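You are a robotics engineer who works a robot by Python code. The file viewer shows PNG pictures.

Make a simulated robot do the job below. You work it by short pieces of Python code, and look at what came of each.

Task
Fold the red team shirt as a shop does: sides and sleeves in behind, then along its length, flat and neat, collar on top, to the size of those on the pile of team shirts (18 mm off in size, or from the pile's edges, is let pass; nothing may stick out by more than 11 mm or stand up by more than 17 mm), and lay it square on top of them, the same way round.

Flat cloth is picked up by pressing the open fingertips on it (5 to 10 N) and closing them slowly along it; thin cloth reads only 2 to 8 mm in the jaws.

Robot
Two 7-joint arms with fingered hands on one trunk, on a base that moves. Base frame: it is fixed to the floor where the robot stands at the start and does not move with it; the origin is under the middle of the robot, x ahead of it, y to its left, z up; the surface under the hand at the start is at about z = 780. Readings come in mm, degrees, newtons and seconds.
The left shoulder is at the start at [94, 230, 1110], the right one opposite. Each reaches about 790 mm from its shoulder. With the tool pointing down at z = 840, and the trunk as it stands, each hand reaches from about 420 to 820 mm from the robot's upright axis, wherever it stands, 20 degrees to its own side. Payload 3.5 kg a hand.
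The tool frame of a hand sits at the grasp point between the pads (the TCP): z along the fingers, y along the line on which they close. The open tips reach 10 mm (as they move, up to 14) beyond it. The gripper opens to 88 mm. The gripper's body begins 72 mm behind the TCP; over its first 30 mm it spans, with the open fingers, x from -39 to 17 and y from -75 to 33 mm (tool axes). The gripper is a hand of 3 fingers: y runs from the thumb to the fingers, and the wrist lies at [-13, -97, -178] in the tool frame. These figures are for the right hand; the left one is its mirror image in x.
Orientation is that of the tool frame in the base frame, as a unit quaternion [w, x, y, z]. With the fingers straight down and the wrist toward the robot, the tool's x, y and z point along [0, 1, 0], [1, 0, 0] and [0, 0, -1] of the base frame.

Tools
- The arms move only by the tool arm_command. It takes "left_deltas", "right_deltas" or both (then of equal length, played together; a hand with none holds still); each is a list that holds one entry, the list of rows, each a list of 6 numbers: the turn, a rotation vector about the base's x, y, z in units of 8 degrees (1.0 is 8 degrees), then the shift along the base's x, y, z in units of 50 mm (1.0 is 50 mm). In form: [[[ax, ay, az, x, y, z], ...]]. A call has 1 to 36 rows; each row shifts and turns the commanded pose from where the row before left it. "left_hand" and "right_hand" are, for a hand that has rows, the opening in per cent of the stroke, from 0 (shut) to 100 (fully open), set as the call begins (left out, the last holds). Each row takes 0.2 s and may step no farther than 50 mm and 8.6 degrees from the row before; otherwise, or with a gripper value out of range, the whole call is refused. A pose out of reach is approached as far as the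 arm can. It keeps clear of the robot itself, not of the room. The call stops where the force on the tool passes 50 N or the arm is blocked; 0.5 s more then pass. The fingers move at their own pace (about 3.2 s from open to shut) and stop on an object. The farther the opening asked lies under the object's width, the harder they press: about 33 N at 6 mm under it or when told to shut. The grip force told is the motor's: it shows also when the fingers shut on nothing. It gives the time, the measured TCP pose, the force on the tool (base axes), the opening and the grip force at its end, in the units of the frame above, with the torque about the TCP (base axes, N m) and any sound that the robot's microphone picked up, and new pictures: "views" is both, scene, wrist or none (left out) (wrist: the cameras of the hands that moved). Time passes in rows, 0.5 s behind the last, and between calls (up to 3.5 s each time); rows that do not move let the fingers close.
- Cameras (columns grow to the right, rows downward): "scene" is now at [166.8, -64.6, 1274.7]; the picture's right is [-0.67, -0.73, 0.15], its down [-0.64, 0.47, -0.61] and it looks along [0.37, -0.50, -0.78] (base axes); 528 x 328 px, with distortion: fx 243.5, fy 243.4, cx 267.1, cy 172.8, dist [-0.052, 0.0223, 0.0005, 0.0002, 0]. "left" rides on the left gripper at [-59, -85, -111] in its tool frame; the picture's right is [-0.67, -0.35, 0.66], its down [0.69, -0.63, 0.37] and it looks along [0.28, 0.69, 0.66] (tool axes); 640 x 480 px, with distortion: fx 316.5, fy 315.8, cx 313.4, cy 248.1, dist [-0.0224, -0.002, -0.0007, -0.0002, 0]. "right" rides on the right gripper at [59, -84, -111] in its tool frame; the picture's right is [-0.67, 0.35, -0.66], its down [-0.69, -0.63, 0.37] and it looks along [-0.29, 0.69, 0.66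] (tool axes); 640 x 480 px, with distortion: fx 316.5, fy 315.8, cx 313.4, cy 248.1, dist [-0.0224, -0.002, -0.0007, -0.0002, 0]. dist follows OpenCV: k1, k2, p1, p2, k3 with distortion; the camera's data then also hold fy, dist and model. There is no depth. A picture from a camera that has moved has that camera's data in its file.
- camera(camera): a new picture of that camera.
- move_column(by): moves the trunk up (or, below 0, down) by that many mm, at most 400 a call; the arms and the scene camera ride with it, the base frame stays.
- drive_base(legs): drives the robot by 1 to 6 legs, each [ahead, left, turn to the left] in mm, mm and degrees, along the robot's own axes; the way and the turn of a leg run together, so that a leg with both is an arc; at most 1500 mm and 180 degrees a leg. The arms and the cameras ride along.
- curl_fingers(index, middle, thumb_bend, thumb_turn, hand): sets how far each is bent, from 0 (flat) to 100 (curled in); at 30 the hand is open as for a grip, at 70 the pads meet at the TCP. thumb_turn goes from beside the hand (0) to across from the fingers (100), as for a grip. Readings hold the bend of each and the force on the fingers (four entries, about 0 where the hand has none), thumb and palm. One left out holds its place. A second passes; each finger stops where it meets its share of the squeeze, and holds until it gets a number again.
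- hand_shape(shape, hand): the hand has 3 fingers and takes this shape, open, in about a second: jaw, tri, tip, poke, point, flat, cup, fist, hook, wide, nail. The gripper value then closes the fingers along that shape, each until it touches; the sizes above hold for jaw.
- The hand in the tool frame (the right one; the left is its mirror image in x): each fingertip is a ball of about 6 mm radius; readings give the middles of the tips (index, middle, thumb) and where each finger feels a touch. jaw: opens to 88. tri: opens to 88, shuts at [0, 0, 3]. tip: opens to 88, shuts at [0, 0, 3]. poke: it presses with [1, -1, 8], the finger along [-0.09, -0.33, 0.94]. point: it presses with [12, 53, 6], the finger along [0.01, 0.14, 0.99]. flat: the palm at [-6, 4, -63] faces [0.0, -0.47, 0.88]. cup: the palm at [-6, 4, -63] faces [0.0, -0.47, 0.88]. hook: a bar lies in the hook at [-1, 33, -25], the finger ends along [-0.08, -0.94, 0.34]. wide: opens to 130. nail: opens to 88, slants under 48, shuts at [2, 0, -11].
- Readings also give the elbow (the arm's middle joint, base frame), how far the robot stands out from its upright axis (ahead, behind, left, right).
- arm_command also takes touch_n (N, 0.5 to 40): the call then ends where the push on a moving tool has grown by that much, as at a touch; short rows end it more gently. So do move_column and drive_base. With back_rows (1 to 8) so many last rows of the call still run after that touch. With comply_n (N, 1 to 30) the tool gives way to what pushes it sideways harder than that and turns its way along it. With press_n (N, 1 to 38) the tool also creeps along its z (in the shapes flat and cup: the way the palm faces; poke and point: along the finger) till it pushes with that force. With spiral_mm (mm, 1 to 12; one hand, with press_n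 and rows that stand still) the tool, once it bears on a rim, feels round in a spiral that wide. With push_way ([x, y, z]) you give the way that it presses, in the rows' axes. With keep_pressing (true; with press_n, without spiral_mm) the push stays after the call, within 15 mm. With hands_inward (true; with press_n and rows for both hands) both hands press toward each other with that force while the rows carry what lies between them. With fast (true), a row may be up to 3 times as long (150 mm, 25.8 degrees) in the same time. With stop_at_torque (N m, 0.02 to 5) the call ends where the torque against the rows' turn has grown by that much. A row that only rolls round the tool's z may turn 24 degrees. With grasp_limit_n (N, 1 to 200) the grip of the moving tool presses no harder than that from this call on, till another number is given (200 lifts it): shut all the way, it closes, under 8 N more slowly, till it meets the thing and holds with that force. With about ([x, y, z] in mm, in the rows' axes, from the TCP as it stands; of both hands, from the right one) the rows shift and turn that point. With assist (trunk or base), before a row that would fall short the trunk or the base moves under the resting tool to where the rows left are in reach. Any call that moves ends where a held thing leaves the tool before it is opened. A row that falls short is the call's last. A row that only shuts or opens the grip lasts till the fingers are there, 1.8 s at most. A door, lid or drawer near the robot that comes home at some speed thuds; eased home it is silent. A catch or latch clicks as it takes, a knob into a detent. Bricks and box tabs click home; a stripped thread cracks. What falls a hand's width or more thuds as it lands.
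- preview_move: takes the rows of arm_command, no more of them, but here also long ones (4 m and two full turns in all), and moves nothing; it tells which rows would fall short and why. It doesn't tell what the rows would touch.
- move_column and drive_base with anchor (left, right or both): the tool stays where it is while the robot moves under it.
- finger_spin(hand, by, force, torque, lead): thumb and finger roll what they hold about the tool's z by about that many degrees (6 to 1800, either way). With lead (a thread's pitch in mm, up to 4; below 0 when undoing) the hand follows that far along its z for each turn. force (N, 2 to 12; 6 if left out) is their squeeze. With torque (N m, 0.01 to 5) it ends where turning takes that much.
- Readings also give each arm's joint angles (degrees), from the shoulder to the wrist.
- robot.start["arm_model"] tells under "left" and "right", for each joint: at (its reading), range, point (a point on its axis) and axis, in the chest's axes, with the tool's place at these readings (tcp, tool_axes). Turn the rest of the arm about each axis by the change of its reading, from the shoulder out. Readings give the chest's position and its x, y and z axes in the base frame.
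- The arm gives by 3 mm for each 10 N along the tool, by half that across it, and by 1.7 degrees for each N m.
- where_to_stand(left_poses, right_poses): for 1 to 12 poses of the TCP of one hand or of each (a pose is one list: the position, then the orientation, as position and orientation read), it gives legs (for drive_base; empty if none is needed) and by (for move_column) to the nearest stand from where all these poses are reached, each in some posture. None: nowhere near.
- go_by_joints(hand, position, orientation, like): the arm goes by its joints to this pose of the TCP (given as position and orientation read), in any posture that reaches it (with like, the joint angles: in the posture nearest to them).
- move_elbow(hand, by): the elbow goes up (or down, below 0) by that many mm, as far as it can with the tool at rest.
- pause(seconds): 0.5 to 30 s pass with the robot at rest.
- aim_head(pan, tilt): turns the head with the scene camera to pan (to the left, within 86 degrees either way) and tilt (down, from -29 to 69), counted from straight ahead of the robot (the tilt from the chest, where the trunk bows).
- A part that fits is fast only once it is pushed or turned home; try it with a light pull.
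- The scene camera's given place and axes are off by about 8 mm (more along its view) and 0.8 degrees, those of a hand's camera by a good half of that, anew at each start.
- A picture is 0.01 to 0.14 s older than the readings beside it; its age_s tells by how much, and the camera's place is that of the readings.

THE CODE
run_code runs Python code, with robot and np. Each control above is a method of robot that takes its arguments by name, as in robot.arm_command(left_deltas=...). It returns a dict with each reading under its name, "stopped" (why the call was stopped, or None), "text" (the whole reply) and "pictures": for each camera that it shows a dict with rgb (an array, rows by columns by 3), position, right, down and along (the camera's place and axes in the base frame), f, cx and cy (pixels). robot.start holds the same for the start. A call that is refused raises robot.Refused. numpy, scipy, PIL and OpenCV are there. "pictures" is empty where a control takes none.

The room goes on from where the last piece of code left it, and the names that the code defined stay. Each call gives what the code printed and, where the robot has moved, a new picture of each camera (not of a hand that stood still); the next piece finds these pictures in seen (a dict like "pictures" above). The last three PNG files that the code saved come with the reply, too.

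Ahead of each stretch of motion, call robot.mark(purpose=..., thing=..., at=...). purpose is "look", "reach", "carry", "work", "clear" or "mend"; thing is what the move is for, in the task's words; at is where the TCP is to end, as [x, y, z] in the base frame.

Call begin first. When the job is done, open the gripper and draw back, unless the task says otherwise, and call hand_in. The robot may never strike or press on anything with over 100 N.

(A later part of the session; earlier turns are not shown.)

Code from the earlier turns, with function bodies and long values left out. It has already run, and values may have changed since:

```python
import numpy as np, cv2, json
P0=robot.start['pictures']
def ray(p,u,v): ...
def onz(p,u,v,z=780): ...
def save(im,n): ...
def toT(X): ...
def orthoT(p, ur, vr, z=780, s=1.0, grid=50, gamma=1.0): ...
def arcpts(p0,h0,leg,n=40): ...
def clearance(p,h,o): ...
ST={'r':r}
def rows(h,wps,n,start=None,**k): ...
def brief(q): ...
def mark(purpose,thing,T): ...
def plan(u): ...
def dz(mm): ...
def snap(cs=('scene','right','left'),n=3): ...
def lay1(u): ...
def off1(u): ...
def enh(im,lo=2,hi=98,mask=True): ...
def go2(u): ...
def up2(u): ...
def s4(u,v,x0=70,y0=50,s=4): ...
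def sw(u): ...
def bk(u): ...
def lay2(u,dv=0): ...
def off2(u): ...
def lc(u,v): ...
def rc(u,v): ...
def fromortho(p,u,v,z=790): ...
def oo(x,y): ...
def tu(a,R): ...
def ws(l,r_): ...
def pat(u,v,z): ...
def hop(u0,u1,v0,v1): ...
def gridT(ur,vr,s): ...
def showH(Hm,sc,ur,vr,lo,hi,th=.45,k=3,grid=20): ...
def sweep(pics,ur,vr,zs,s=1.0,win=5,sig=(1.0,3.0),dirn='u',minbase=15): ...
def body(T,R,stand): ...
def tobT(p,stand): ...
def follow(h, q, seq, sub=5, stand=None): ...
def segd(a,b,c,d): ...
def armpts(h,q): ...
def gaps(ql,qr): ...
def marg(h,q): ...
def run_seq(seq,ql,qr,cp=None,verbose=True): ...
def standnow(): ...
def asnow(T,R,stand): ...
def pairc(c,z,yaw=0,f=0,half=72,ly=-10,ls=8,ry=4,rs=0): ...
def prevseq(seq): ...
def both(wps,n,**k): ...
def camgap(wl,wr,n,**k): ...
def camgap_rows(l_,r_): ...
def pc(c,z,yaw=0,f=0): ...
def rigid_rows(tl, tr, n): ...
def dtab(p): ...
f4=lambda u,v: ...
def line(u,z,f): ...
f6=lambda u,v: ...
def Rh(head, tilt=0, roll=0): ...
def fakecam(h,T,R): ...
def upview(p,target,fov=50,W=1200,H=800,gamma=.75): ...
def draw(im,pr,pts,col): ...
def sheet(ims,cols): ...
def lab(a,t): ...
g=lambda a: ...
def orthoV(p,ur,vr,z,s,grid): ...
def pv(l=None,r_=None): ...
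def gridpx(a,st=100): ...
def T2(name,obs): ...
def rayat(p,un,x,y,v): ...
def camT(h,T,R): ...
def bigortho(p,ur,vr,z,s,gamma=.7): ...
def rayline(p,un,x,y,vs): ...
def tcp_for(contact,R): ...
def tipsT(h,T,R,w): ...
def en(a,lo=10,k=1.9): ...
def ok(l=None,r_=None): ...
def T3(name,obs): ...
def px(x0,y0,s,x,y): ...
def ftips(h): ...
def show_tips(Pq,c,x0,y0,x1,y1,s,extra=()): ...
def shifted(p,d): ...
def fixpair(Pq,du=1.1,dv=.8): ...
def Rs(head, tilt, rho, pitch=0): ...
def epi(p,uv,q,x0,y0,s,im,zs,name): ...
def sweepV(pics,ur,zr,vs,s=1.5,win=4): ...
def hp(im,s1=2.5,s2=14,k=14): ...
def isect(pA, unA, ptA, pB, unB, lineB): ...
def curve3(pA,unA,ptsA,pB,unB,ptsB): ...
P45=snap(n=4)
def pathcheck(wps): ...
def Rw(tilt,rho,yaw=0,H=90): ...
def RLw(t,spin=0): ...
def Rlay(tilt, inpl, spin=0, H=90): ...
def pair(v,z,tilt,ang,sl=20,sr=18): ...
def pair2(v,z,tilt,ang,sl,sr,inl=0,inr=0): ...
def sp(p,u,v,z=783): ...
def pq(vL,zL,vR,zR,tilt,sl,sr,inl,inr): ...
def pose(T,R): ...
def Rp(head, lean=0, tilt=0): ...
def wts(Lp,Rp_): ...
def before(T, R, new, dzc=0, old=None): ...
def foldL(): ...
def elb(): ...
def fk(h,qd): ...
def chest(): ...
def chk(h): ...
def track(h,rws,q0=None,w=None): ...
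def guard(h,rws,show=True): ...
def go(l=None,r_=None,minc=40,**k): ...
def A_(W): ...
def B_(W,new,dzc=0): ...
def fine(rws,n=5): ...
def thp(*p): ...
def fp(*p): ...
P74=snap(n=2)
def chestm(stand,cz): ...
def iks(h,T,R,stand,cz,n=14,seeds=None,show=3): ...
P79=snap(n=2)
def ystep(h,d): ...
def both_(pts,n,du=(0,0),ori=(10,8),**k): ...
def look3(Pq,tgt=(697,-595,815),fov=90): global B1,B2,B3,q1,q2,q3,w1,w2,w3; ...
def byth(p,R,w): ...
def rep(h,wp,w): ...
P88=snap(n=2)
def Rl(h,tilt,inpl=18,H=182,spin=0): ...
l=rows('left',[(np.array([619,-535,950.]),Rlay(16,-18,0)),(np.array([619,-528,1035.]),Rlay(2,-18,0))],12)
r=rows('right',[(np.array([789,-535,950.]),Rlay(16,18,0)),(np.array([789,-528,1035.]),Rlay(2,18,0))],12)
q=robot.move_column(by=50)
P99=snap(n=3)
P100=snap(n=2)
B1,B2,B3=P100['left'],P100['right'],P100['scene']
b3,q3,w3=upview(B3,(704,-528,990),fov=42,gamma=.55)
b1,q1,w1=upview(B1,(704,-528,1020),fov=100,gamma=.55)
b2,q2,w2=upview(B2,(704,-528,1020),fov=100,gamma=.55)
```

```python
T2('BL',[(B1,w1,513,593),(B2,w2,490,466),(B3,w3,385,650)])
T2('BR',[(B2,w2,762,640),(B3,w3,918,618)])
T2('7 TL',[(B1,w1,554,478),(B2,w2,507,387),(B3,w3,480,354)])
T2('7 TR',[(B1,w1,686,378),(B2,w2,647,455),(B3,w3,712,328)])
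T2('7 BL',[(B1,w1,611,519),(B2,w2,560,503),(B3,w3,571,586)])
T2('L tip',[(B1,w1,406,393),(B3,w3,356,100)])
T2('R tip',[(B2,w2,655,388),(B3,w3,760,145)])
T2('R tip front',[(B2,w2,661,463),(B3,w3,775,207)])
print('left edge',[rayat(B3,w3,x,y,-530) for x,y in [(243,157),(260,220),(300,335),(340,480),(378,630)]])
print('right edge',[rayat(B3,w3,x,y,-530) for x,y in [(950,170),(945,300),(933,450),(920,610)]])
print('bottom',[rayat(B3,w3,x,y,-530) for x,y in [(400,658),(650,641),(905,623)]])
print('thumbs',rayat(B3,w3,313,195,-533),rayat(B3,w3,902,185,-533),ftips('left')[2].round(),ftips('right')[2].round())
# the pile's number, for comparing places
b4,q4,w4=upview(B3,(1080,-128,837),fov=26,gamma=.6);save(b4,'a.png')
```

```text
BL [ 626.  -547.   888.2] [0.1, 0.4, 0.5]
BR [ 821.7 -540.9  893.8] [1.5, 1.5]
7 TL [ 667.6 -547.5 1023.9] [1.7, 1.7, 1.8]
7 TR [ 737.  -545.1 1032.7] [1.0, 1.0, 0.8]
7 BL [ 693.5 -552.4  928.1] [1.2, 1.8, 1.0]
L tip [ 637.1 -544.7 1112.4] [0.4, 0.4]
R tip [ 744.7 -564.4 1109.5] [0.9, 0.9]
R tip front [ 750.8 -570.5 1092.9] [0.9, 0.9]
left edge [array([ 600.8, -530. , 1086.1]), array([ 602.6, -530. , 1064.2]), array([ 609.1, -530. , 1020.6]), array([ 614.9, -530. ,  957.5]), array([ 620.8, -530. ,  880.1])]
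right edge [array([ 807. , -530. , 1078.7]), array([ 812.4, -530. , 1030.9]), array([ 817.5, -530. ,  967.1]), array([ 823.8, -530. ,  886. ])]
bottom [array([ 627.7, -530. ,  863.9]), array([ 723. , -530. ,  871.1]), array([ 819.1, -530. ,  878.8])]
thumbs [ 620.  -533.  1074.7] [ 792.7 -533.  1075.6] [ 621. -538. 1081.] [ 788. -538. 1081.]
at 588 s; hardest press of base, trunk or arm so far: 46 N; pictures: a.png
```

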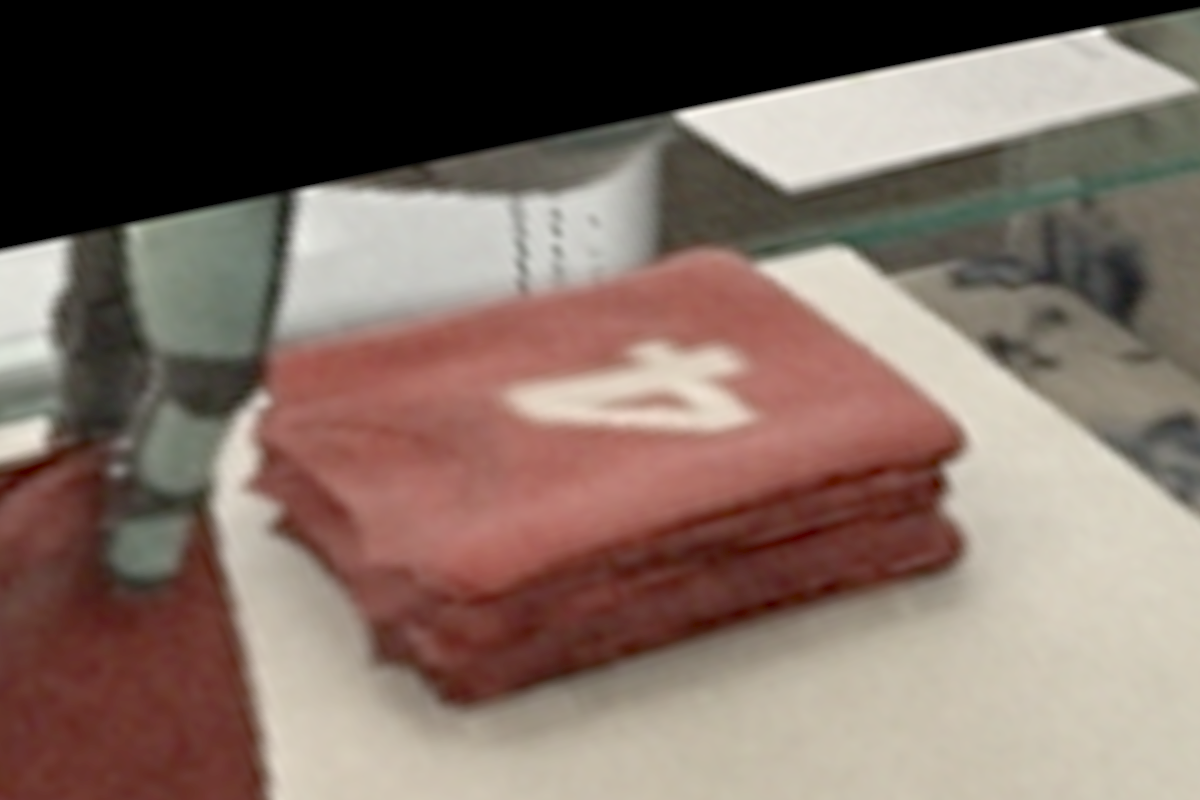

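```python
b5,q5,w5=upview(B1,(1080,-128,837),fov=26,gamma=.6);save(b5,'a.png')
for nm,x,y in [('4 top',503,392),('4 top b',520,378),('4 foot a',735,345),('4 foot b',750,368),('fold',850,335),('fold n',955,425),('fold f',740,252),('tip n',365,567),('tip f',260,430)]:
    print(nm,toT(onz(B3,*w4(x,y),z=837 if 'tip' not in nm else 829)).round())
# earlier pictures from the +u end, looking straight down on the pile
for i in (45,44):
    Pq=globals()[f'P{i}'];print(i,toT(Pq['scene']['position']).round())
save(en(orthoT(P45['scene'],(900,1280),(-280,30),z=837,s=3),5,1.5),'b.png')
save(en(orthoT(P0['scene'],(900,1280),(-280,30),z=837,s=3),5,1.5) if False else en(orthoT(P100['left'],(900,1280),(-280,30),z=837,s=3),5,1.3),'c.png')
```

```text
4 top [1049. -106.  837.]
4 top b [1059.  -98.  837.]
4 foot a [1149. -111.  837.]
4 foot b [1145. -130.  837.]
fold [1195. -123.  837.]
fold n [1193. -205.  837.]
fold f [1192.  -36.  837.]
tip n [ 958. -188.  829.]
tip f [958. -79. 829.]
45 [1489. -394. 1510.]
44 [1488. -393. 1510.]
at 588 s; hardest press of base, trunk or arm so far: 46 N; pictures: a.png, b.png, c.png
```

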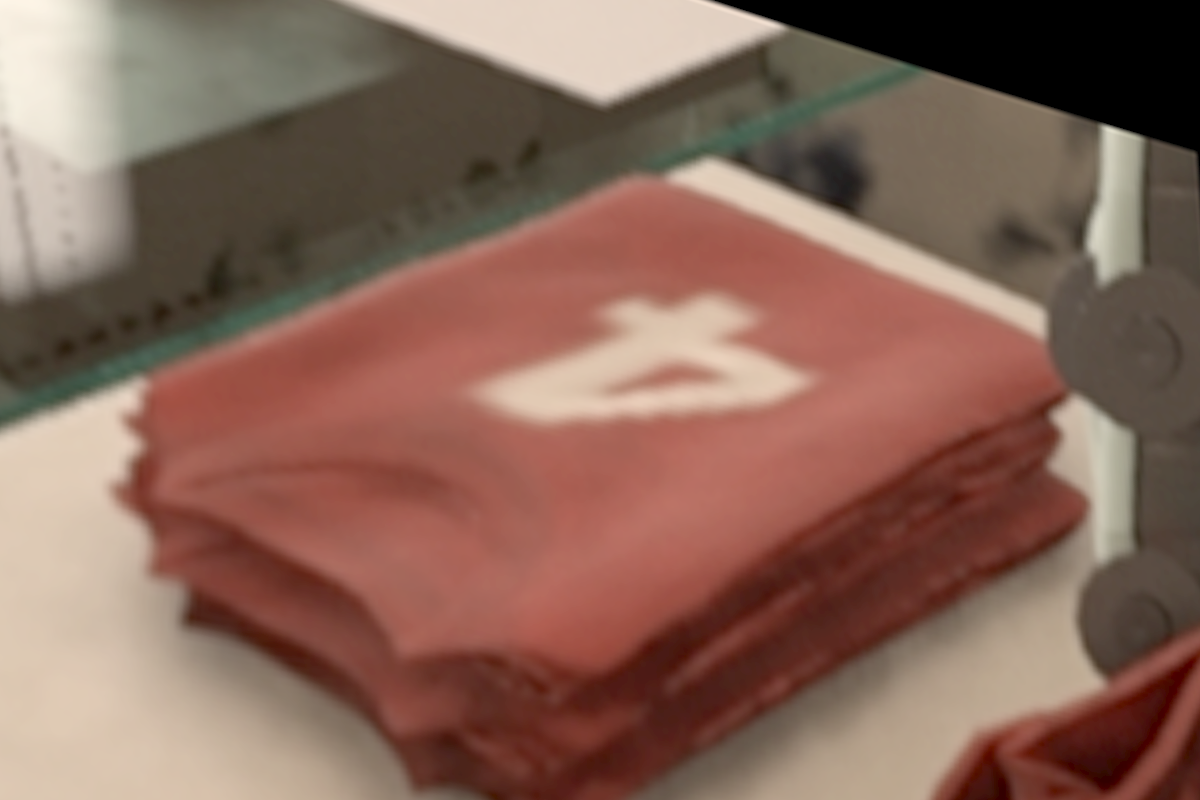

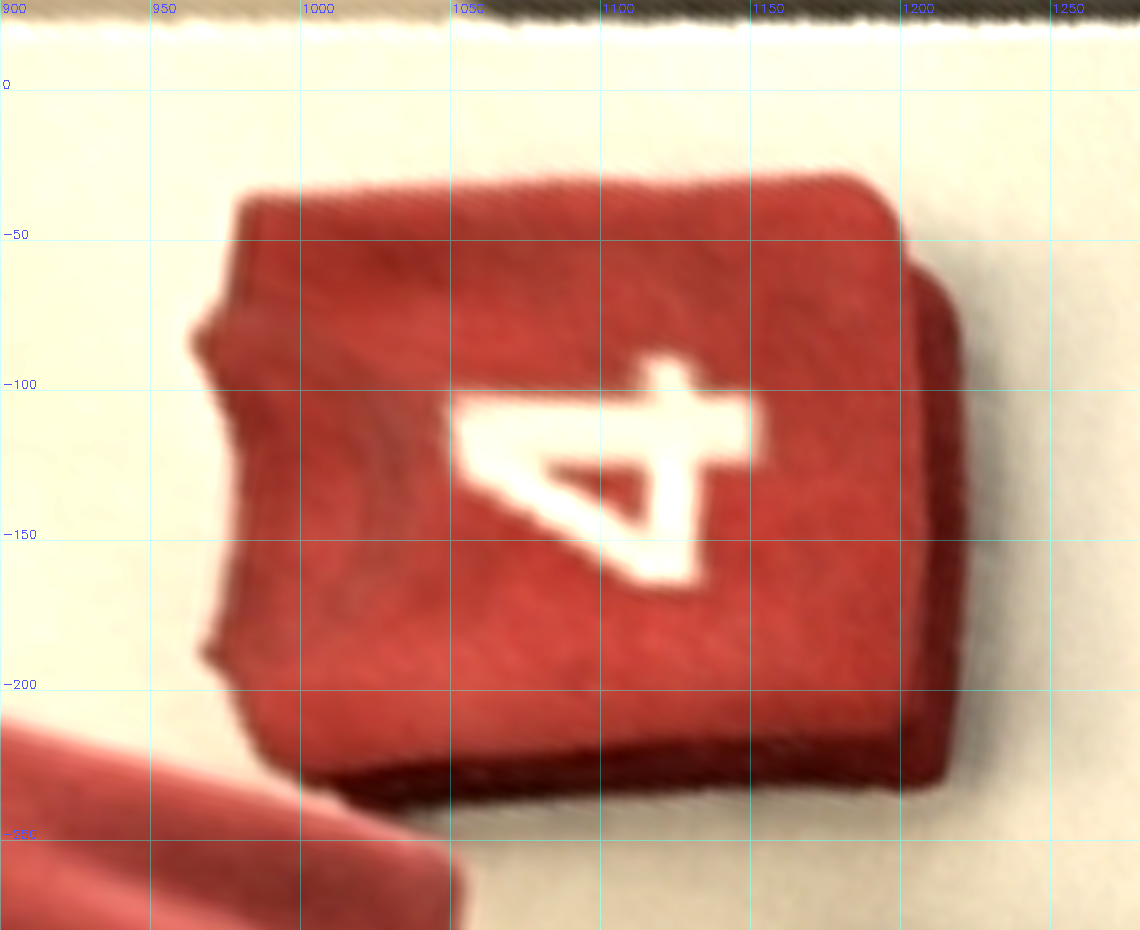

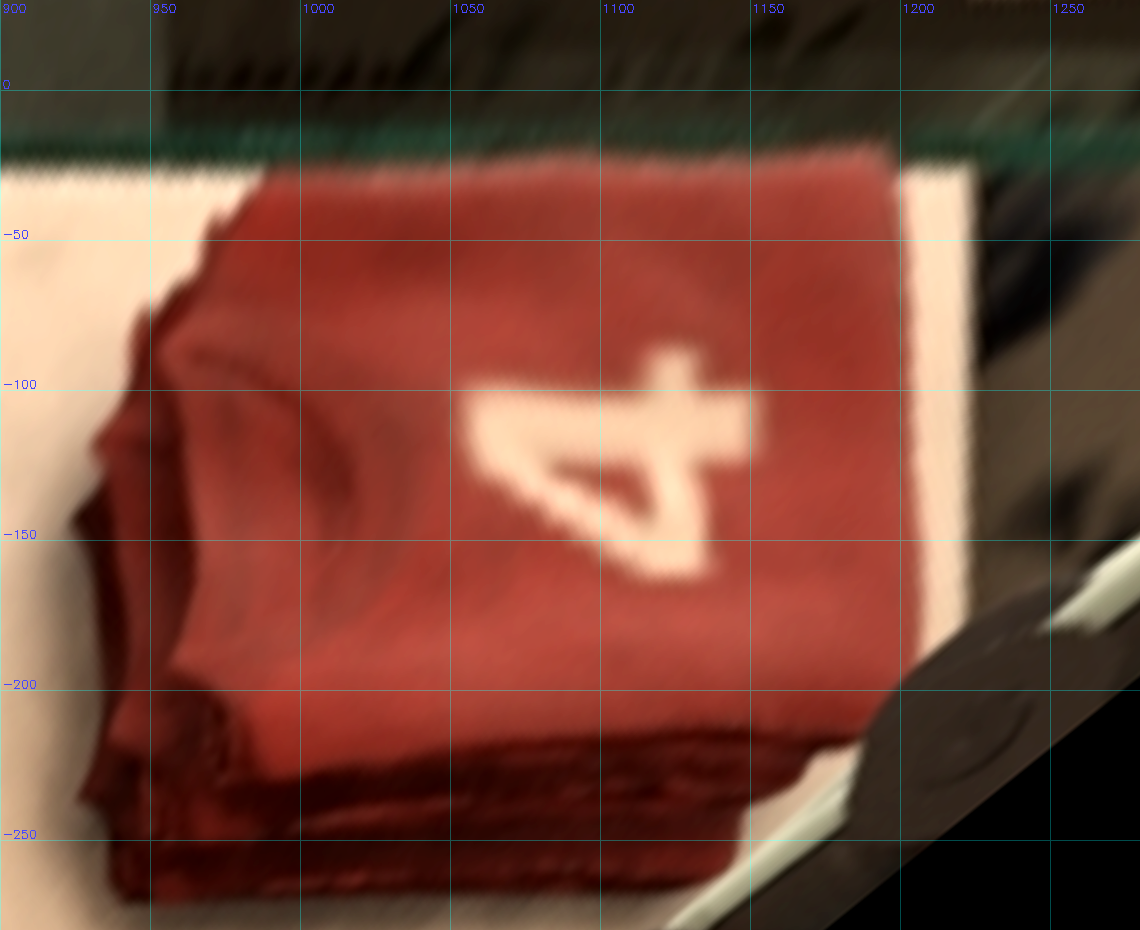

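```python
ims=[]
for i in (100,1,10,36):
    Pq=globals()[f'P{i}'];ims.append(lab(en(orthoT(Pq['scene'],(900,2400),(-1400,600),z=0,s=.4,grid=200,gamma=.7),5,1.2),f'P{i}'))
save(sheet(ims[:2],2),'a.png');save(sheet(ims[2:],2),'b.png')
save(sheet([en(cv2.resize(globals()[f'P{i}']['scene']['rgb'],None,fx=1.3,fy=1.3),5,1.5) for i in (100,10,11,36)],2),'c.png')
```

```text
at 588 s; hardest press of base, trunk or arm so far: 46 N; pictures: a.png, b.png, c.png
```

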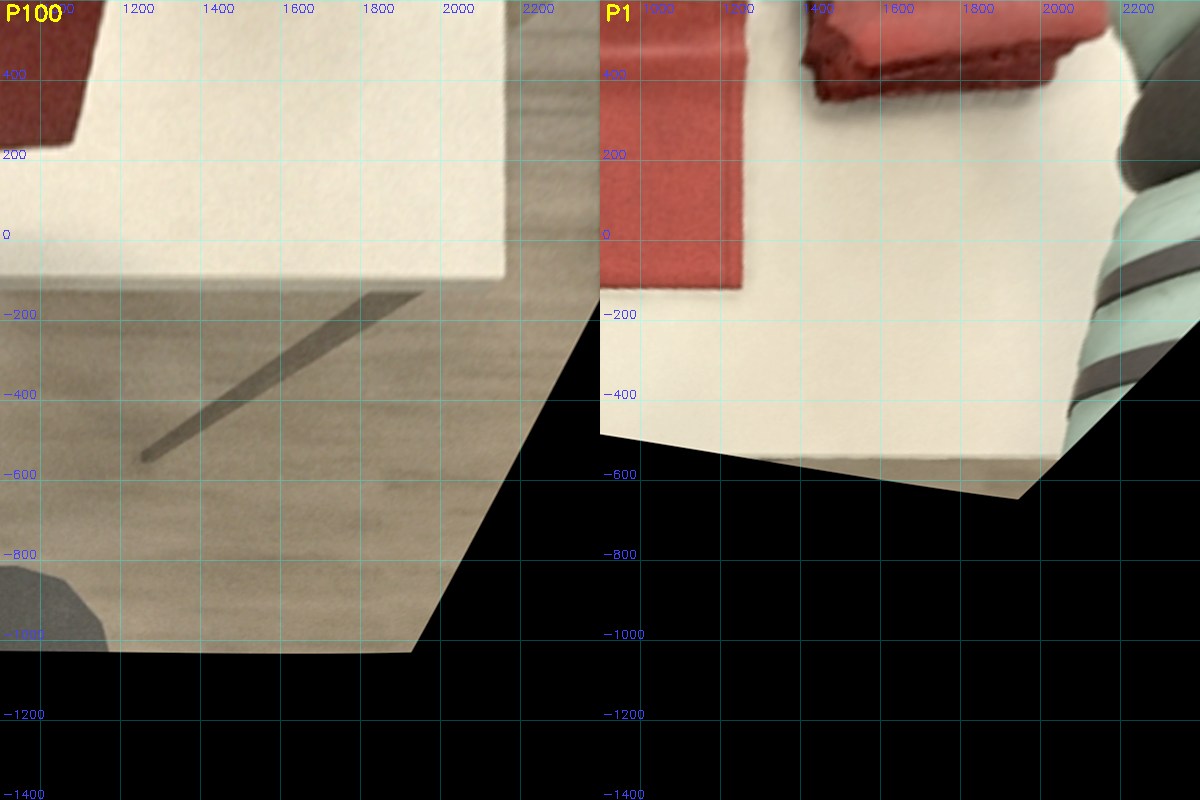

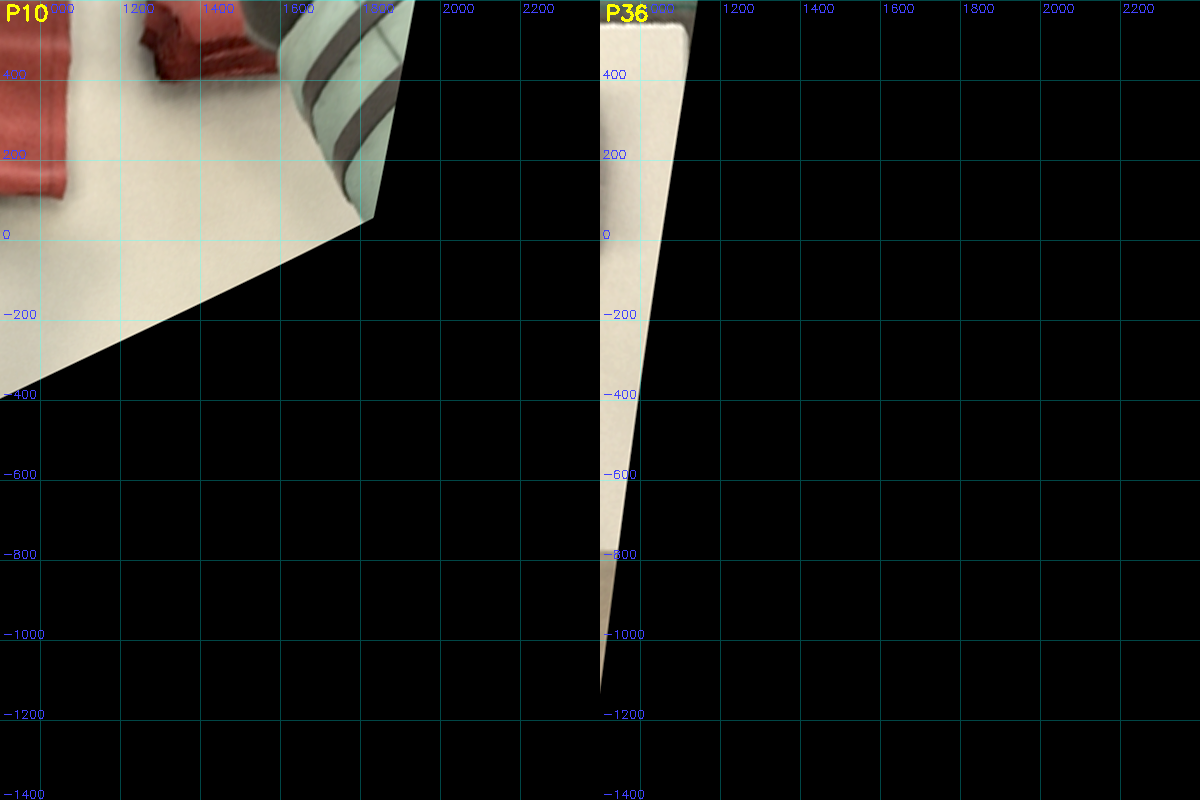

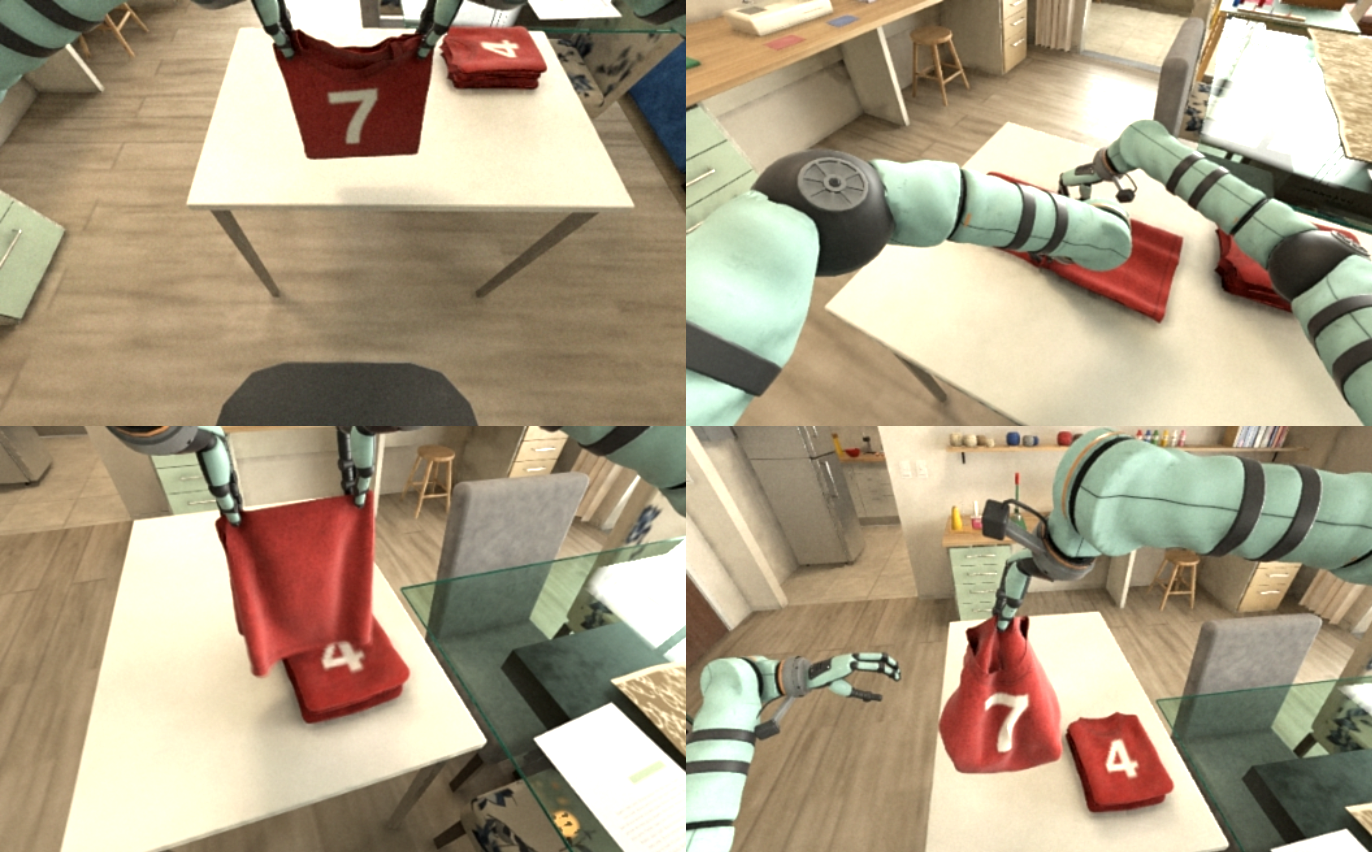

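```python
e1,k1,m1=upview(P74['left'],(1750,300,850),fov=50,gamma=.6)
e2,k2,m2=upview(P88['left'],(1750,300,850),fov=50,gamma=.6)
e3,k3,m3=upview(P79['scene'],(1750,300,700),fov=50,gamma=.6)
save(e1,'a.png');save(e2,'b.png');save(e3,'c.png')
```

```text
at 588 s; hardest press of base, trunk or arm so far: 46 N; pictures: a.png, b.png, c.png
```

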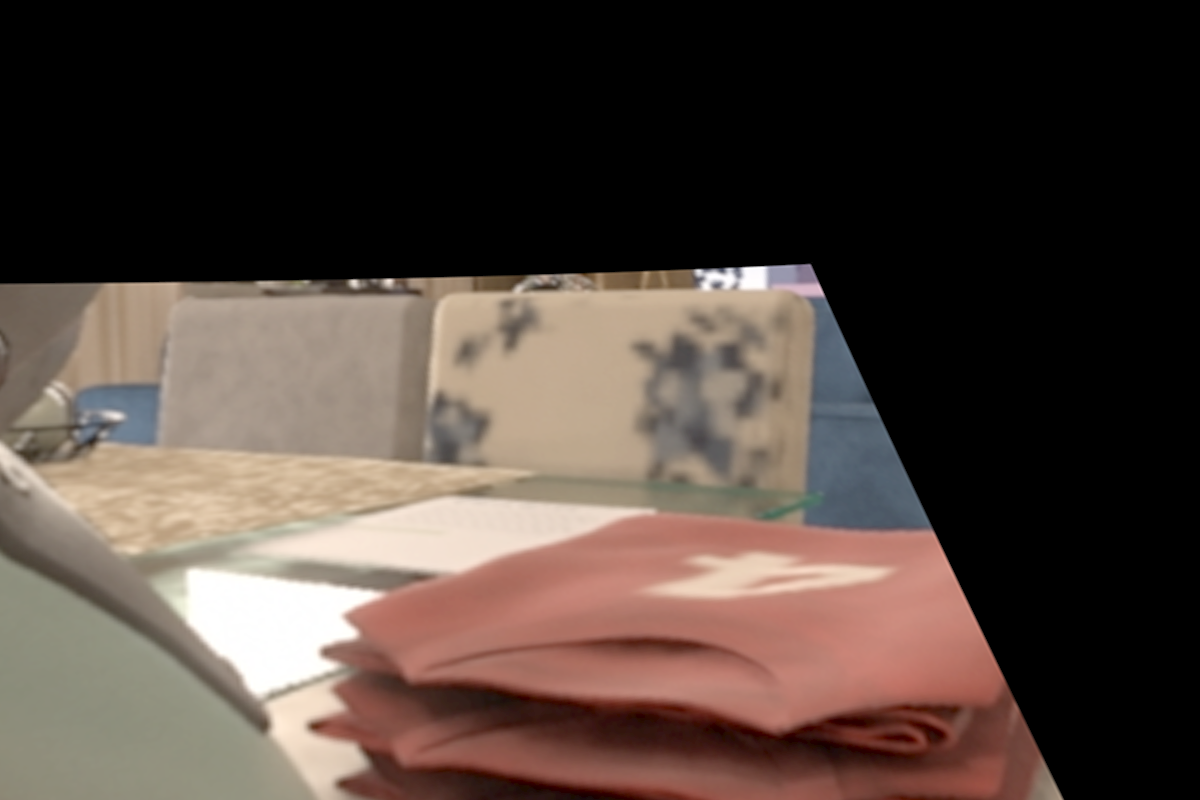

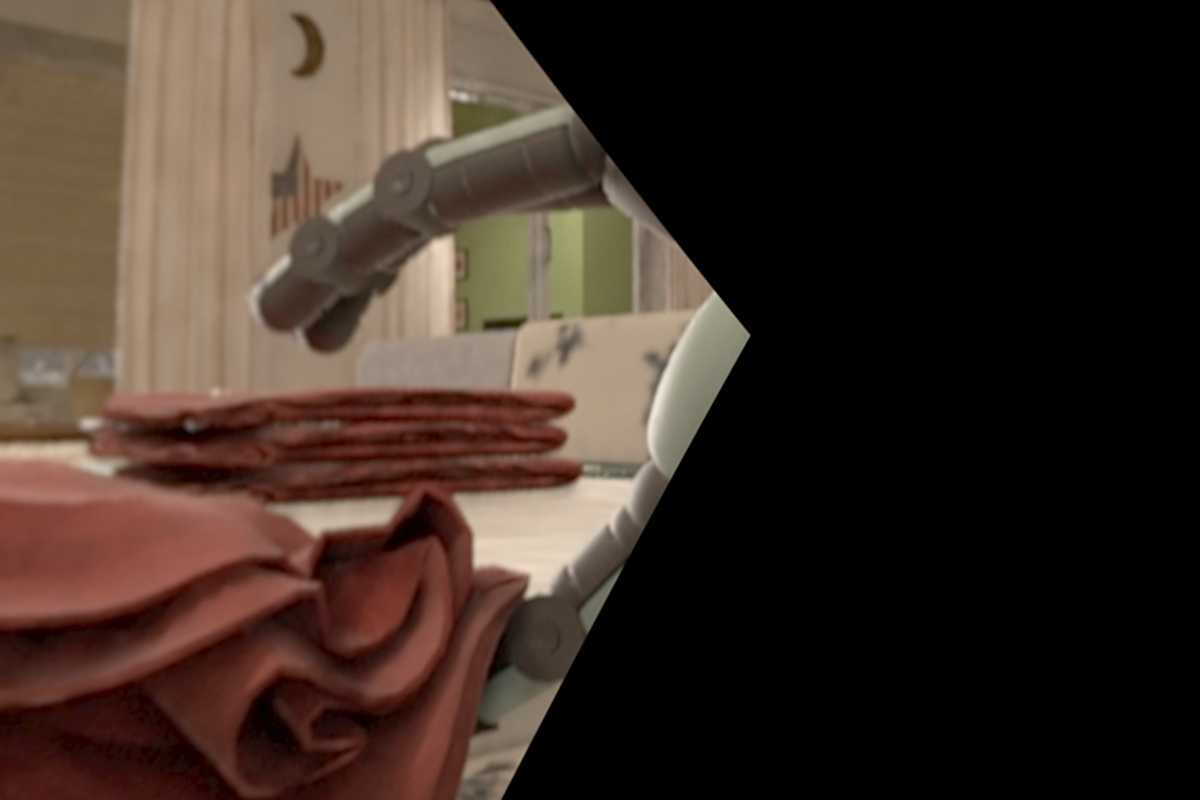

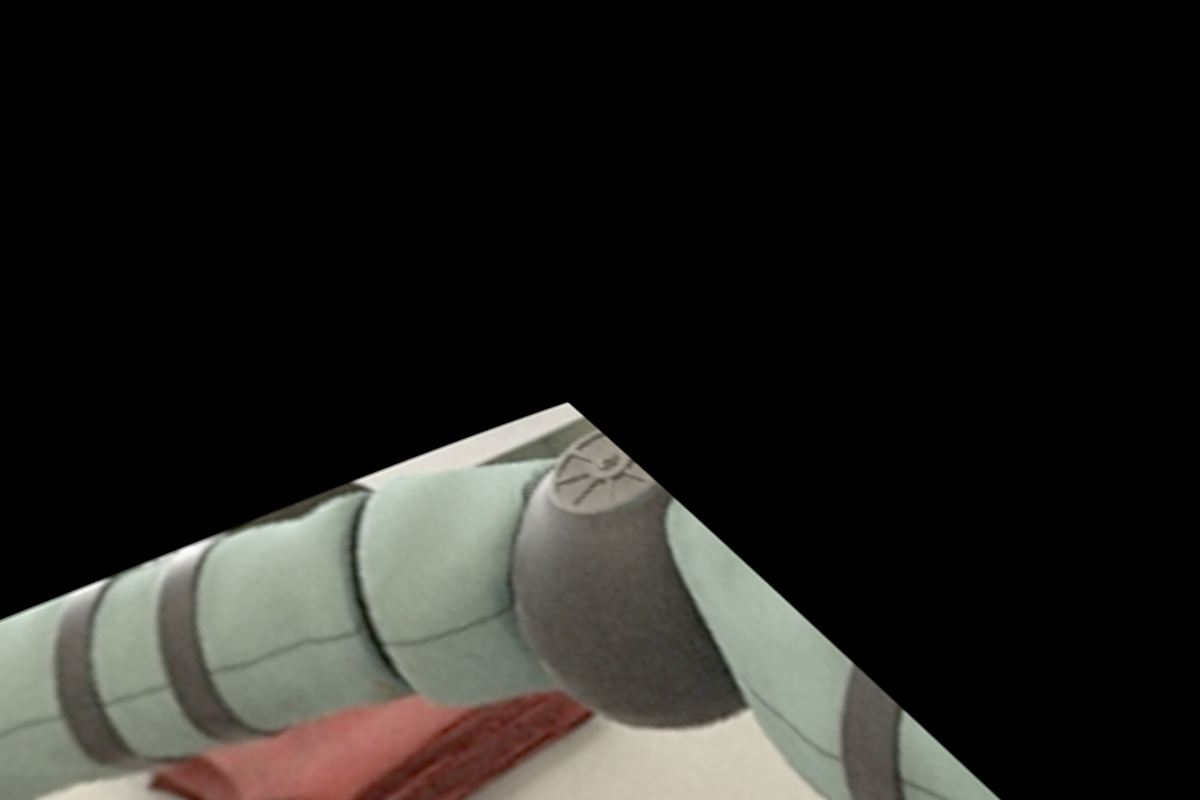

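```python
X=T2('chair far top',[(P74['left'],m1,440,296),(P88['left'],m2,522,324)])
c_=toT(P74['left']['position']);d=toT(ray(P74['left'],*m1(800,292)));print('near top',(c_+d*(X[0]-c_[0])/d[0]).round())
d=toT(ray(P74['left'],*m1(822,494)));print('glass corner',(c_+d*(76-c_[1])/d[1]).round())
SEP=170.;ROT=4.5
def pairp(u,z,tilt,v=None,rot=ROT,H=182,sep=SEP,inpl=18,plane=None):
    # grips for the packet's plane tilted by 'plane' (default tilt); hands tilted by 'tilt'
    plane=tilt if plane is None else plane
    if v is None: v=-130+(u-960)*np.tan(np.radians(2.0))
    M=Rh(H,plane,0);right=-toT(M[:,0]);up=-toT(M[:,2])
    a=np.radians(rot);dv=sep/2*(np.cos(a)*right-np.sin(a)*up);c=np.array([u,v,z],float)
    return (c-dv,Rlay(tilt,-inpl+rot,0,H)),(c+dv,Rlay(tilt,inpl+rot,0,H))
for st in [(1610,-275,168),(1640,-275,168)]:
  for cz in (1152,):
    print(st,cz)
    for u,z,t,pl in [(1225,1075,0,0),(1225,1030,0,0),(1100,1000,-20,-30),(1002,858,-50,-88)]:
        L_,R_=pairp(u,z,t,plane=pl);print(' ',L_[0].round(),R_[0].round())
        iks('left',*L_,st,cz,seeds=[[79,51,-44,109,90,-100,105]],show=1);iks('right',*R_,st,cz,seeds=[[84,59,-52,111,92,-90,103]],show=1)
```

```text
chair far top [1865.   567.6  957.7] [5.0, 5.0]
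near top [1865.  142.  953.]
glass corner [1744.   76.  775.]
(1610, -275, 168) 1152
  [1228. -205. 1082.] [1222.  -36. 1068.]
   left err 0.0 marg 11 [132.  49. -92. 133. 106. -92. 161.] elbow [1241. -510. 1354.]
   right err 0.0 marg 11 [ 59.  79. -30. 133. 103. -78.  86.] elbow [1493.  261. 1153.]
  [1228. -205. 1037.] [1222.  -36. 1023.]
   left err 0.0 marg 5 [125.  45. -94. 135.  98. -94. 167.] elbow [1220. -496. 1323.]
   right err 0.0 marg 9 [ 54.  78. -34. 135.  93. -72.  84.] elbow [1501.  262. 1136.]
  [1100. -210. 1006.] [1100.  -40.  994.]
   left err 0.0 marg 42 [ 92.  47. -68. 102. 106. -99. 125.] elbow [1184. -545. 1178.]
   right err 0.0 marg 51 [ 76.  55. -52.  91. 113. -89.  73.] elbow [1374.  191. 1128.]
  [ 998. -213.  858.] [1006.  -44.  858.]
   left err 3.2 marg 9 [  87.   12.  -57.   11.  117. -100.   68.] elbow [1206. -379. 1101.]
   right err 15.2 marg 9 [ 87.  16. -70.  11. 129. -93.  41.] elbow [1283.    0. 1104.]
(1640, -275, 168) 1152
  [1228. -205. 1082.] [1222.  -36. 1068.]
   left err 0.0 marg 15 [126.  51. -90. 129. 104. -93. 155.] elbow [1259. -523. 1333.]
   right err 0.0 marg 17 [ 67.  78. -40. 127. 102. -74.  82.] elbow [1505.  254. 1167.]
  [1228. -205. 1037.] [1222.  -36. 1023.]
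   left err 0.0 marg 11 [119.  48. -90. 131.  96. -96. 161.] elbow [1239. -514. 1298.]
   right err 0.0 marg 16 [ 60.  76. -40. 128.  93. -70.  82.] elbow [1509.  255. 1140.]
  [1100. -210. 1006.] [1100.  -40.  994.]
   left err 0.0 marg 49 [ 92.  46. -68.  95. 106. -97. 119.] elbow [1213. -538. 1178.]
   right err 0.0 marg 52 [ 76.  49. -49.  82. 112. -93.  70.] elbow [1385.  168. 1118.]
  [ 998. -213.  858.] [1006.  -44.  858.]
   left err 10.0 marg 9 [ 87.  13. -62.  11. 118. -92.  65.] elbow [1233. -384. 1103.]
   right err 22.4 marg 9 [ 87.  15. -64.  11. 119. -86.  40.] elbow [1313.   -2. 1106.]
at 588 s; hardest press of base, trunk or arm so far: 46 N; pictures: none, as the robot has not moved
```

```python
for st,cz,t in [((1575,-270,172),1152,-45),((1575,-270,172),1100,-50),((1575,-270,176),1100,-55),((1575,-270,180),1100,-55),((1575,-270,180),1152,-45)]:
    print(st,cz,t,'table clear',round(min(clearance(np.array(st[:2],float),st[2],(1305,v)) for v in range(-578,57,10))),'glass clear',round(min(clearance(np.array(st[:2],float),st[2],(u,76)) for u in range(1000,1750,10))))
    L_,R_=pairp(1002,858,t,plane=-88)
    iks('left',*L_,st,cz,seeds=[[79,51,-44,109,90,-100,105]],show=1);iks('right',*R_,st,cz,seeds=[[84,59,-52,111,92,-90,103]],show=1)
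st=(1680,-267,178)
for u,z in [(1225,1080),(1225,1030)]:
    L_,R_=pairp(u,z,0);iks('left',*L_,st,1152,seeds=[[79,51,-44,109,90,-100,105]],show=1);iks('right',*R_,st,1152,seeds=[[84,59,-52,111,92,-90,103]],show=1)
```

```text
(1575, -270, 172) 1152 -45 table clear 12 glass clear 33
   left err 0.0 marg 38 [  78.   16.  -47.   40.  104. -106.   85.] elbow [1179. -439. 1065.]
   right err 0.0 marg 24 [  77.   23.  -39.   26.  109. -110.   53.] elbow [1244.   36. 1077.]
(1575, -270, 172) 1100 -50 table clear 12 glass clear 33
   left err 0.0 marg 42 [  85.   20.  -49.   44.  118. -116.   94.] elbow [1158. -447. 1036.]
   right err 0.0 marg 31 [  82.   27.  -39.   33.  119. -125.   68.] elbow [1230.   51. 1039.]
(1575, -270, 176) 1100 -55 table clear 23 glass clear 39
   left err 2.0 marg 9 [  97.    6.  -66.   11.  134. -112.   76.] elbow [1187. -383. 1072.]
   right err 0.0 marg 32 [  81.   32.  -41.   34.  127. -131.   73.] elbow [1215.   51. 1038.]
(1575, -270, 180) 1100 -55 table clear 35 glass clear 46
   left err 6.3 marg 9 [ 100.    2.  -79.   11.  144. -105.   73.] elbow [1203. -390. 1074.]
   right err 0.0 marg 30 [  76.   42.  -47.   46.  134. -127.   77.] elbow [1211.   80. 1035.]
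(1575, -270, 180) 1152 -45 table clear 35 glass clear 46
   left err 3.8 marg 9 [ 92.  -1. -75.  11. 127. -91.  66.] elbow [1221. -388. 1105.]
   right err 0.0 marg 47 [  66.   41.  -42.   51.  117. -110.   65.] elbow [1240.   91. 1055.]
   left err 0.0 marg 30 [118.  41. -82. 114. 100. -93. 139.] elbow [1318. -541. 1294.]
   right err 0.0 marg 17 [ 52.  84. -24. 127. 104. -77.  83.] elbow [1503.  254. 1161.]
   left err 0.0 marg 28 [109.  39. -81. 116.  92. -95. 143.] elbow [1301. -539. 1249.]
   right err 0.0 marg 16 [ 43.  80. -23. 128.  94. -73.  82.] elbow [1507.  254. 1128.]
at 588 s; hardest press of base, trunk or arm so far: 46 N; pictures: none, as the robot has not moved
```

```python
legs=pathcheck([(1480,-1020,135),(1680,-272,174)])
s0=standnow();p=np.array(s0[:2]);h=s0[2]
for leg,w in zip(legs,[(1480,-1020,135),(1680,-272,174)]):
    pts=list(arcpts(p,h,leg))
    for pp,hh in pts[::8]+pts[-1:]:
        f=np.array([np.cos(np.radians(hh)),np.sin(np.radians(hh))]);print(np.round(pp),round(hh),'packet',np.round(pp+547*f),'glass',round(min(clearance(pp,hh,(u,76)) for u in range(1000,1750,10))))
    p=np.array(w[:2],float);h=w[2]
```

```text
[-258. -770.   45.] clear 198
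[ 144. -776.   39.] clear 96
[  710. -1082.] 91 packet [ 698. -535.] glass 926
[  868. -1118.] 100 packet [ 771. -579.] glass 930
[ 1030. -1129.] 109 packet [ 850. -612.] glass 920
[ 1191. -1114.] 118 packet [ 933. -632.] glass 887
[ 1349. -1074.] 127 packet [1019. -638.] glass 834
[ 1480. -1020.] 135 packet [1093. -633.] glass 772
[ 1491. -1004.] 136 packet [1098. -623.] glass 754
[1569. -866.] 144 packet [1128. -543.] glass 613
[1628. -720.] 152 packet [1146. -460.] glass 466
[1666. -567.] 159 packet [1154. -374.] glass 317
[1683. -410.] 167 packet [1149. -289.] glass 167
[1680. -272.] 174 packet [1136. -215.] glass 38
at 588 s; hardest press of base, trunk or arm so far: 46 N; pictures: none, as the robot has not moved
```

```python
mark('carry','folded red shirt',(1002,-128,858))
q=robot.drive_base(legs=legs);ST['r']=q;brief(q);print(standnow());elb()
P101=snap(n=2)
save(en(cv2.resize(P101['scene']['rgb'],None,fx=2.4,fy=2.4,interpolation=cv2.INTER_CUBIC),5,1.4),'a.png')
```

```text
t 596.5 stopped None {'hardest press of base, trunk or arm so far': '46 N', 'stops so far': 1, 'cut short': 'leg 1'}
left T [1129.3 -283.8 1084.5] zT [ 0.    0.31 -0.95] yT [-0.99  0.1   0.03] F_T [-0.4  1.4  0.1] w 0.0 g 33.2 ff [0.0, 0.0, 0.0, 0.0, 0.0, 0.1] q [  79.   51.  -44.  109.   91. -100.  105.]
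right T [1147.3 -114.8 1085.3] zT [-0.06 -0.3  -0.95] yT [-0.99  0.1   0.03] F_T [ 1.8 -0.9  0.7] w 0.0 g 32.6 ff [0.0, 0.0, 0.0, 0.1, 0.0, 0.1] q [ 84.  59. -52. 111.  92. -90. 103.]
(np.float64(1677.1106858466037), np.float64(-264.8449308918986), 174.2)
elbows L [1306. -617. 1143.] R [1404.  179. 1177.]
at 597 s; hardest press of base, trunk or arm so far: 46 N; pictures: scene, right, left, a.png
```

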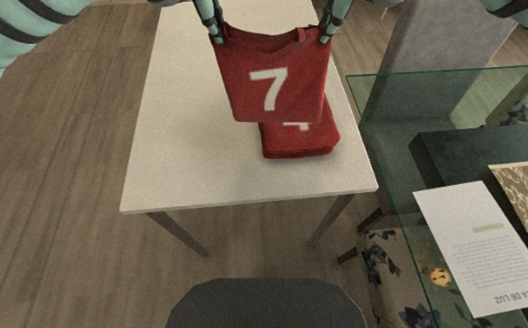

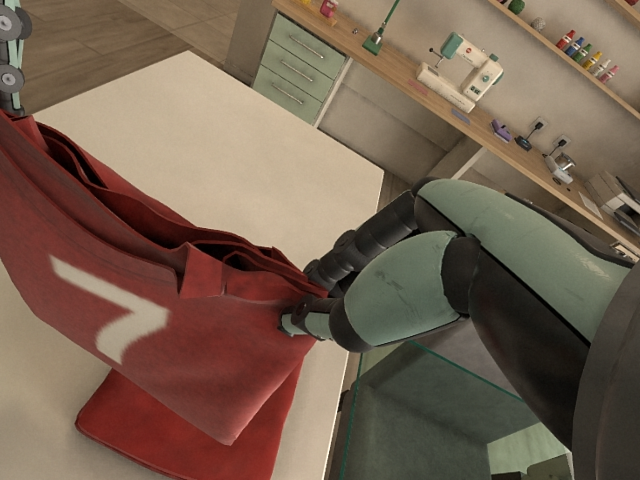

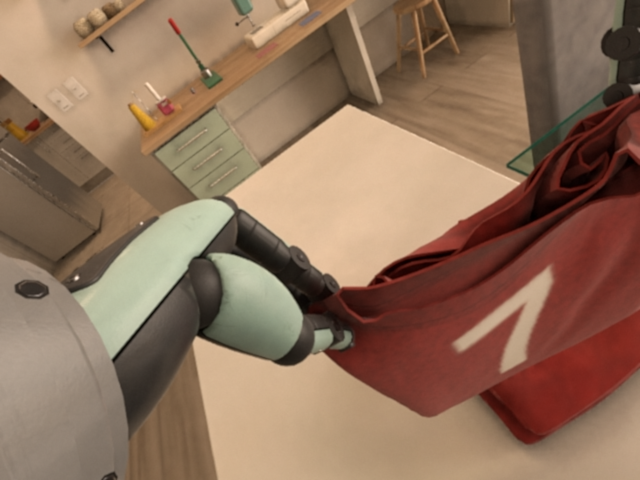

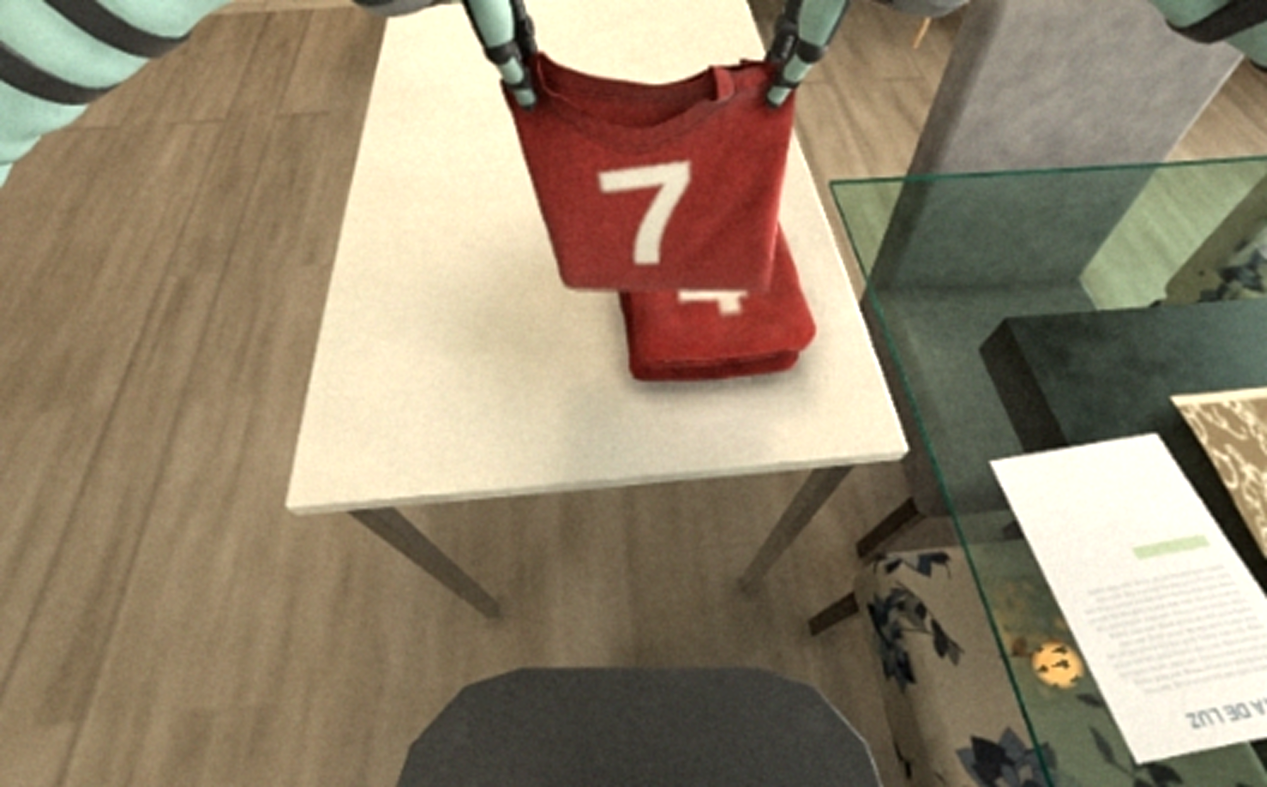

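```python
print([x for x in q['text'].split('\n') if 'cut' in x or 'leg' in x or 'sound' in x or 'stands' in x])
S=P101['scene']
for nm,x,y,z in [('chair foot',812,633,0),('grey chair foot',860,555,0),('table foot',748,592,0),('seat corner',868,580,450),('seat edge',885,760,450),('table corner',906,455,779),('table corner L',287,508,779),('glass edge',1050,780,775)]:
    print(nm,toT(onz(S,x/2.4-.3,y/2.4-.3,z=z)).round())
save(en(orthoT(S,(900,1320),(-300,70),z=833,s=2.2),5,1.5),'a.png')
save(en(orthoT(P101['right'],(900,1320),(-300,70),z=833,s=2.2),5,1.3),'b.png')
```

```text
['stands out: [580.0, 260.0, 460.0, 480.0]', 'cut short: leg 1']
chair foot [1387.  143.    0.]
grey chair foot [1231.  294.    0.]
table foot [1286.   21.    0.]
seat corner [1371.  112.  450.]
seat edge [1603.   69.  450.]
table corner [1309.   53.  779.]
table corner L [1303. -577.  779.]
glass edge [1605.   83.  775.]
at 597 s; hardest press of base, trunk or arm so far: 46 N; pictures: a.png, b.png
```

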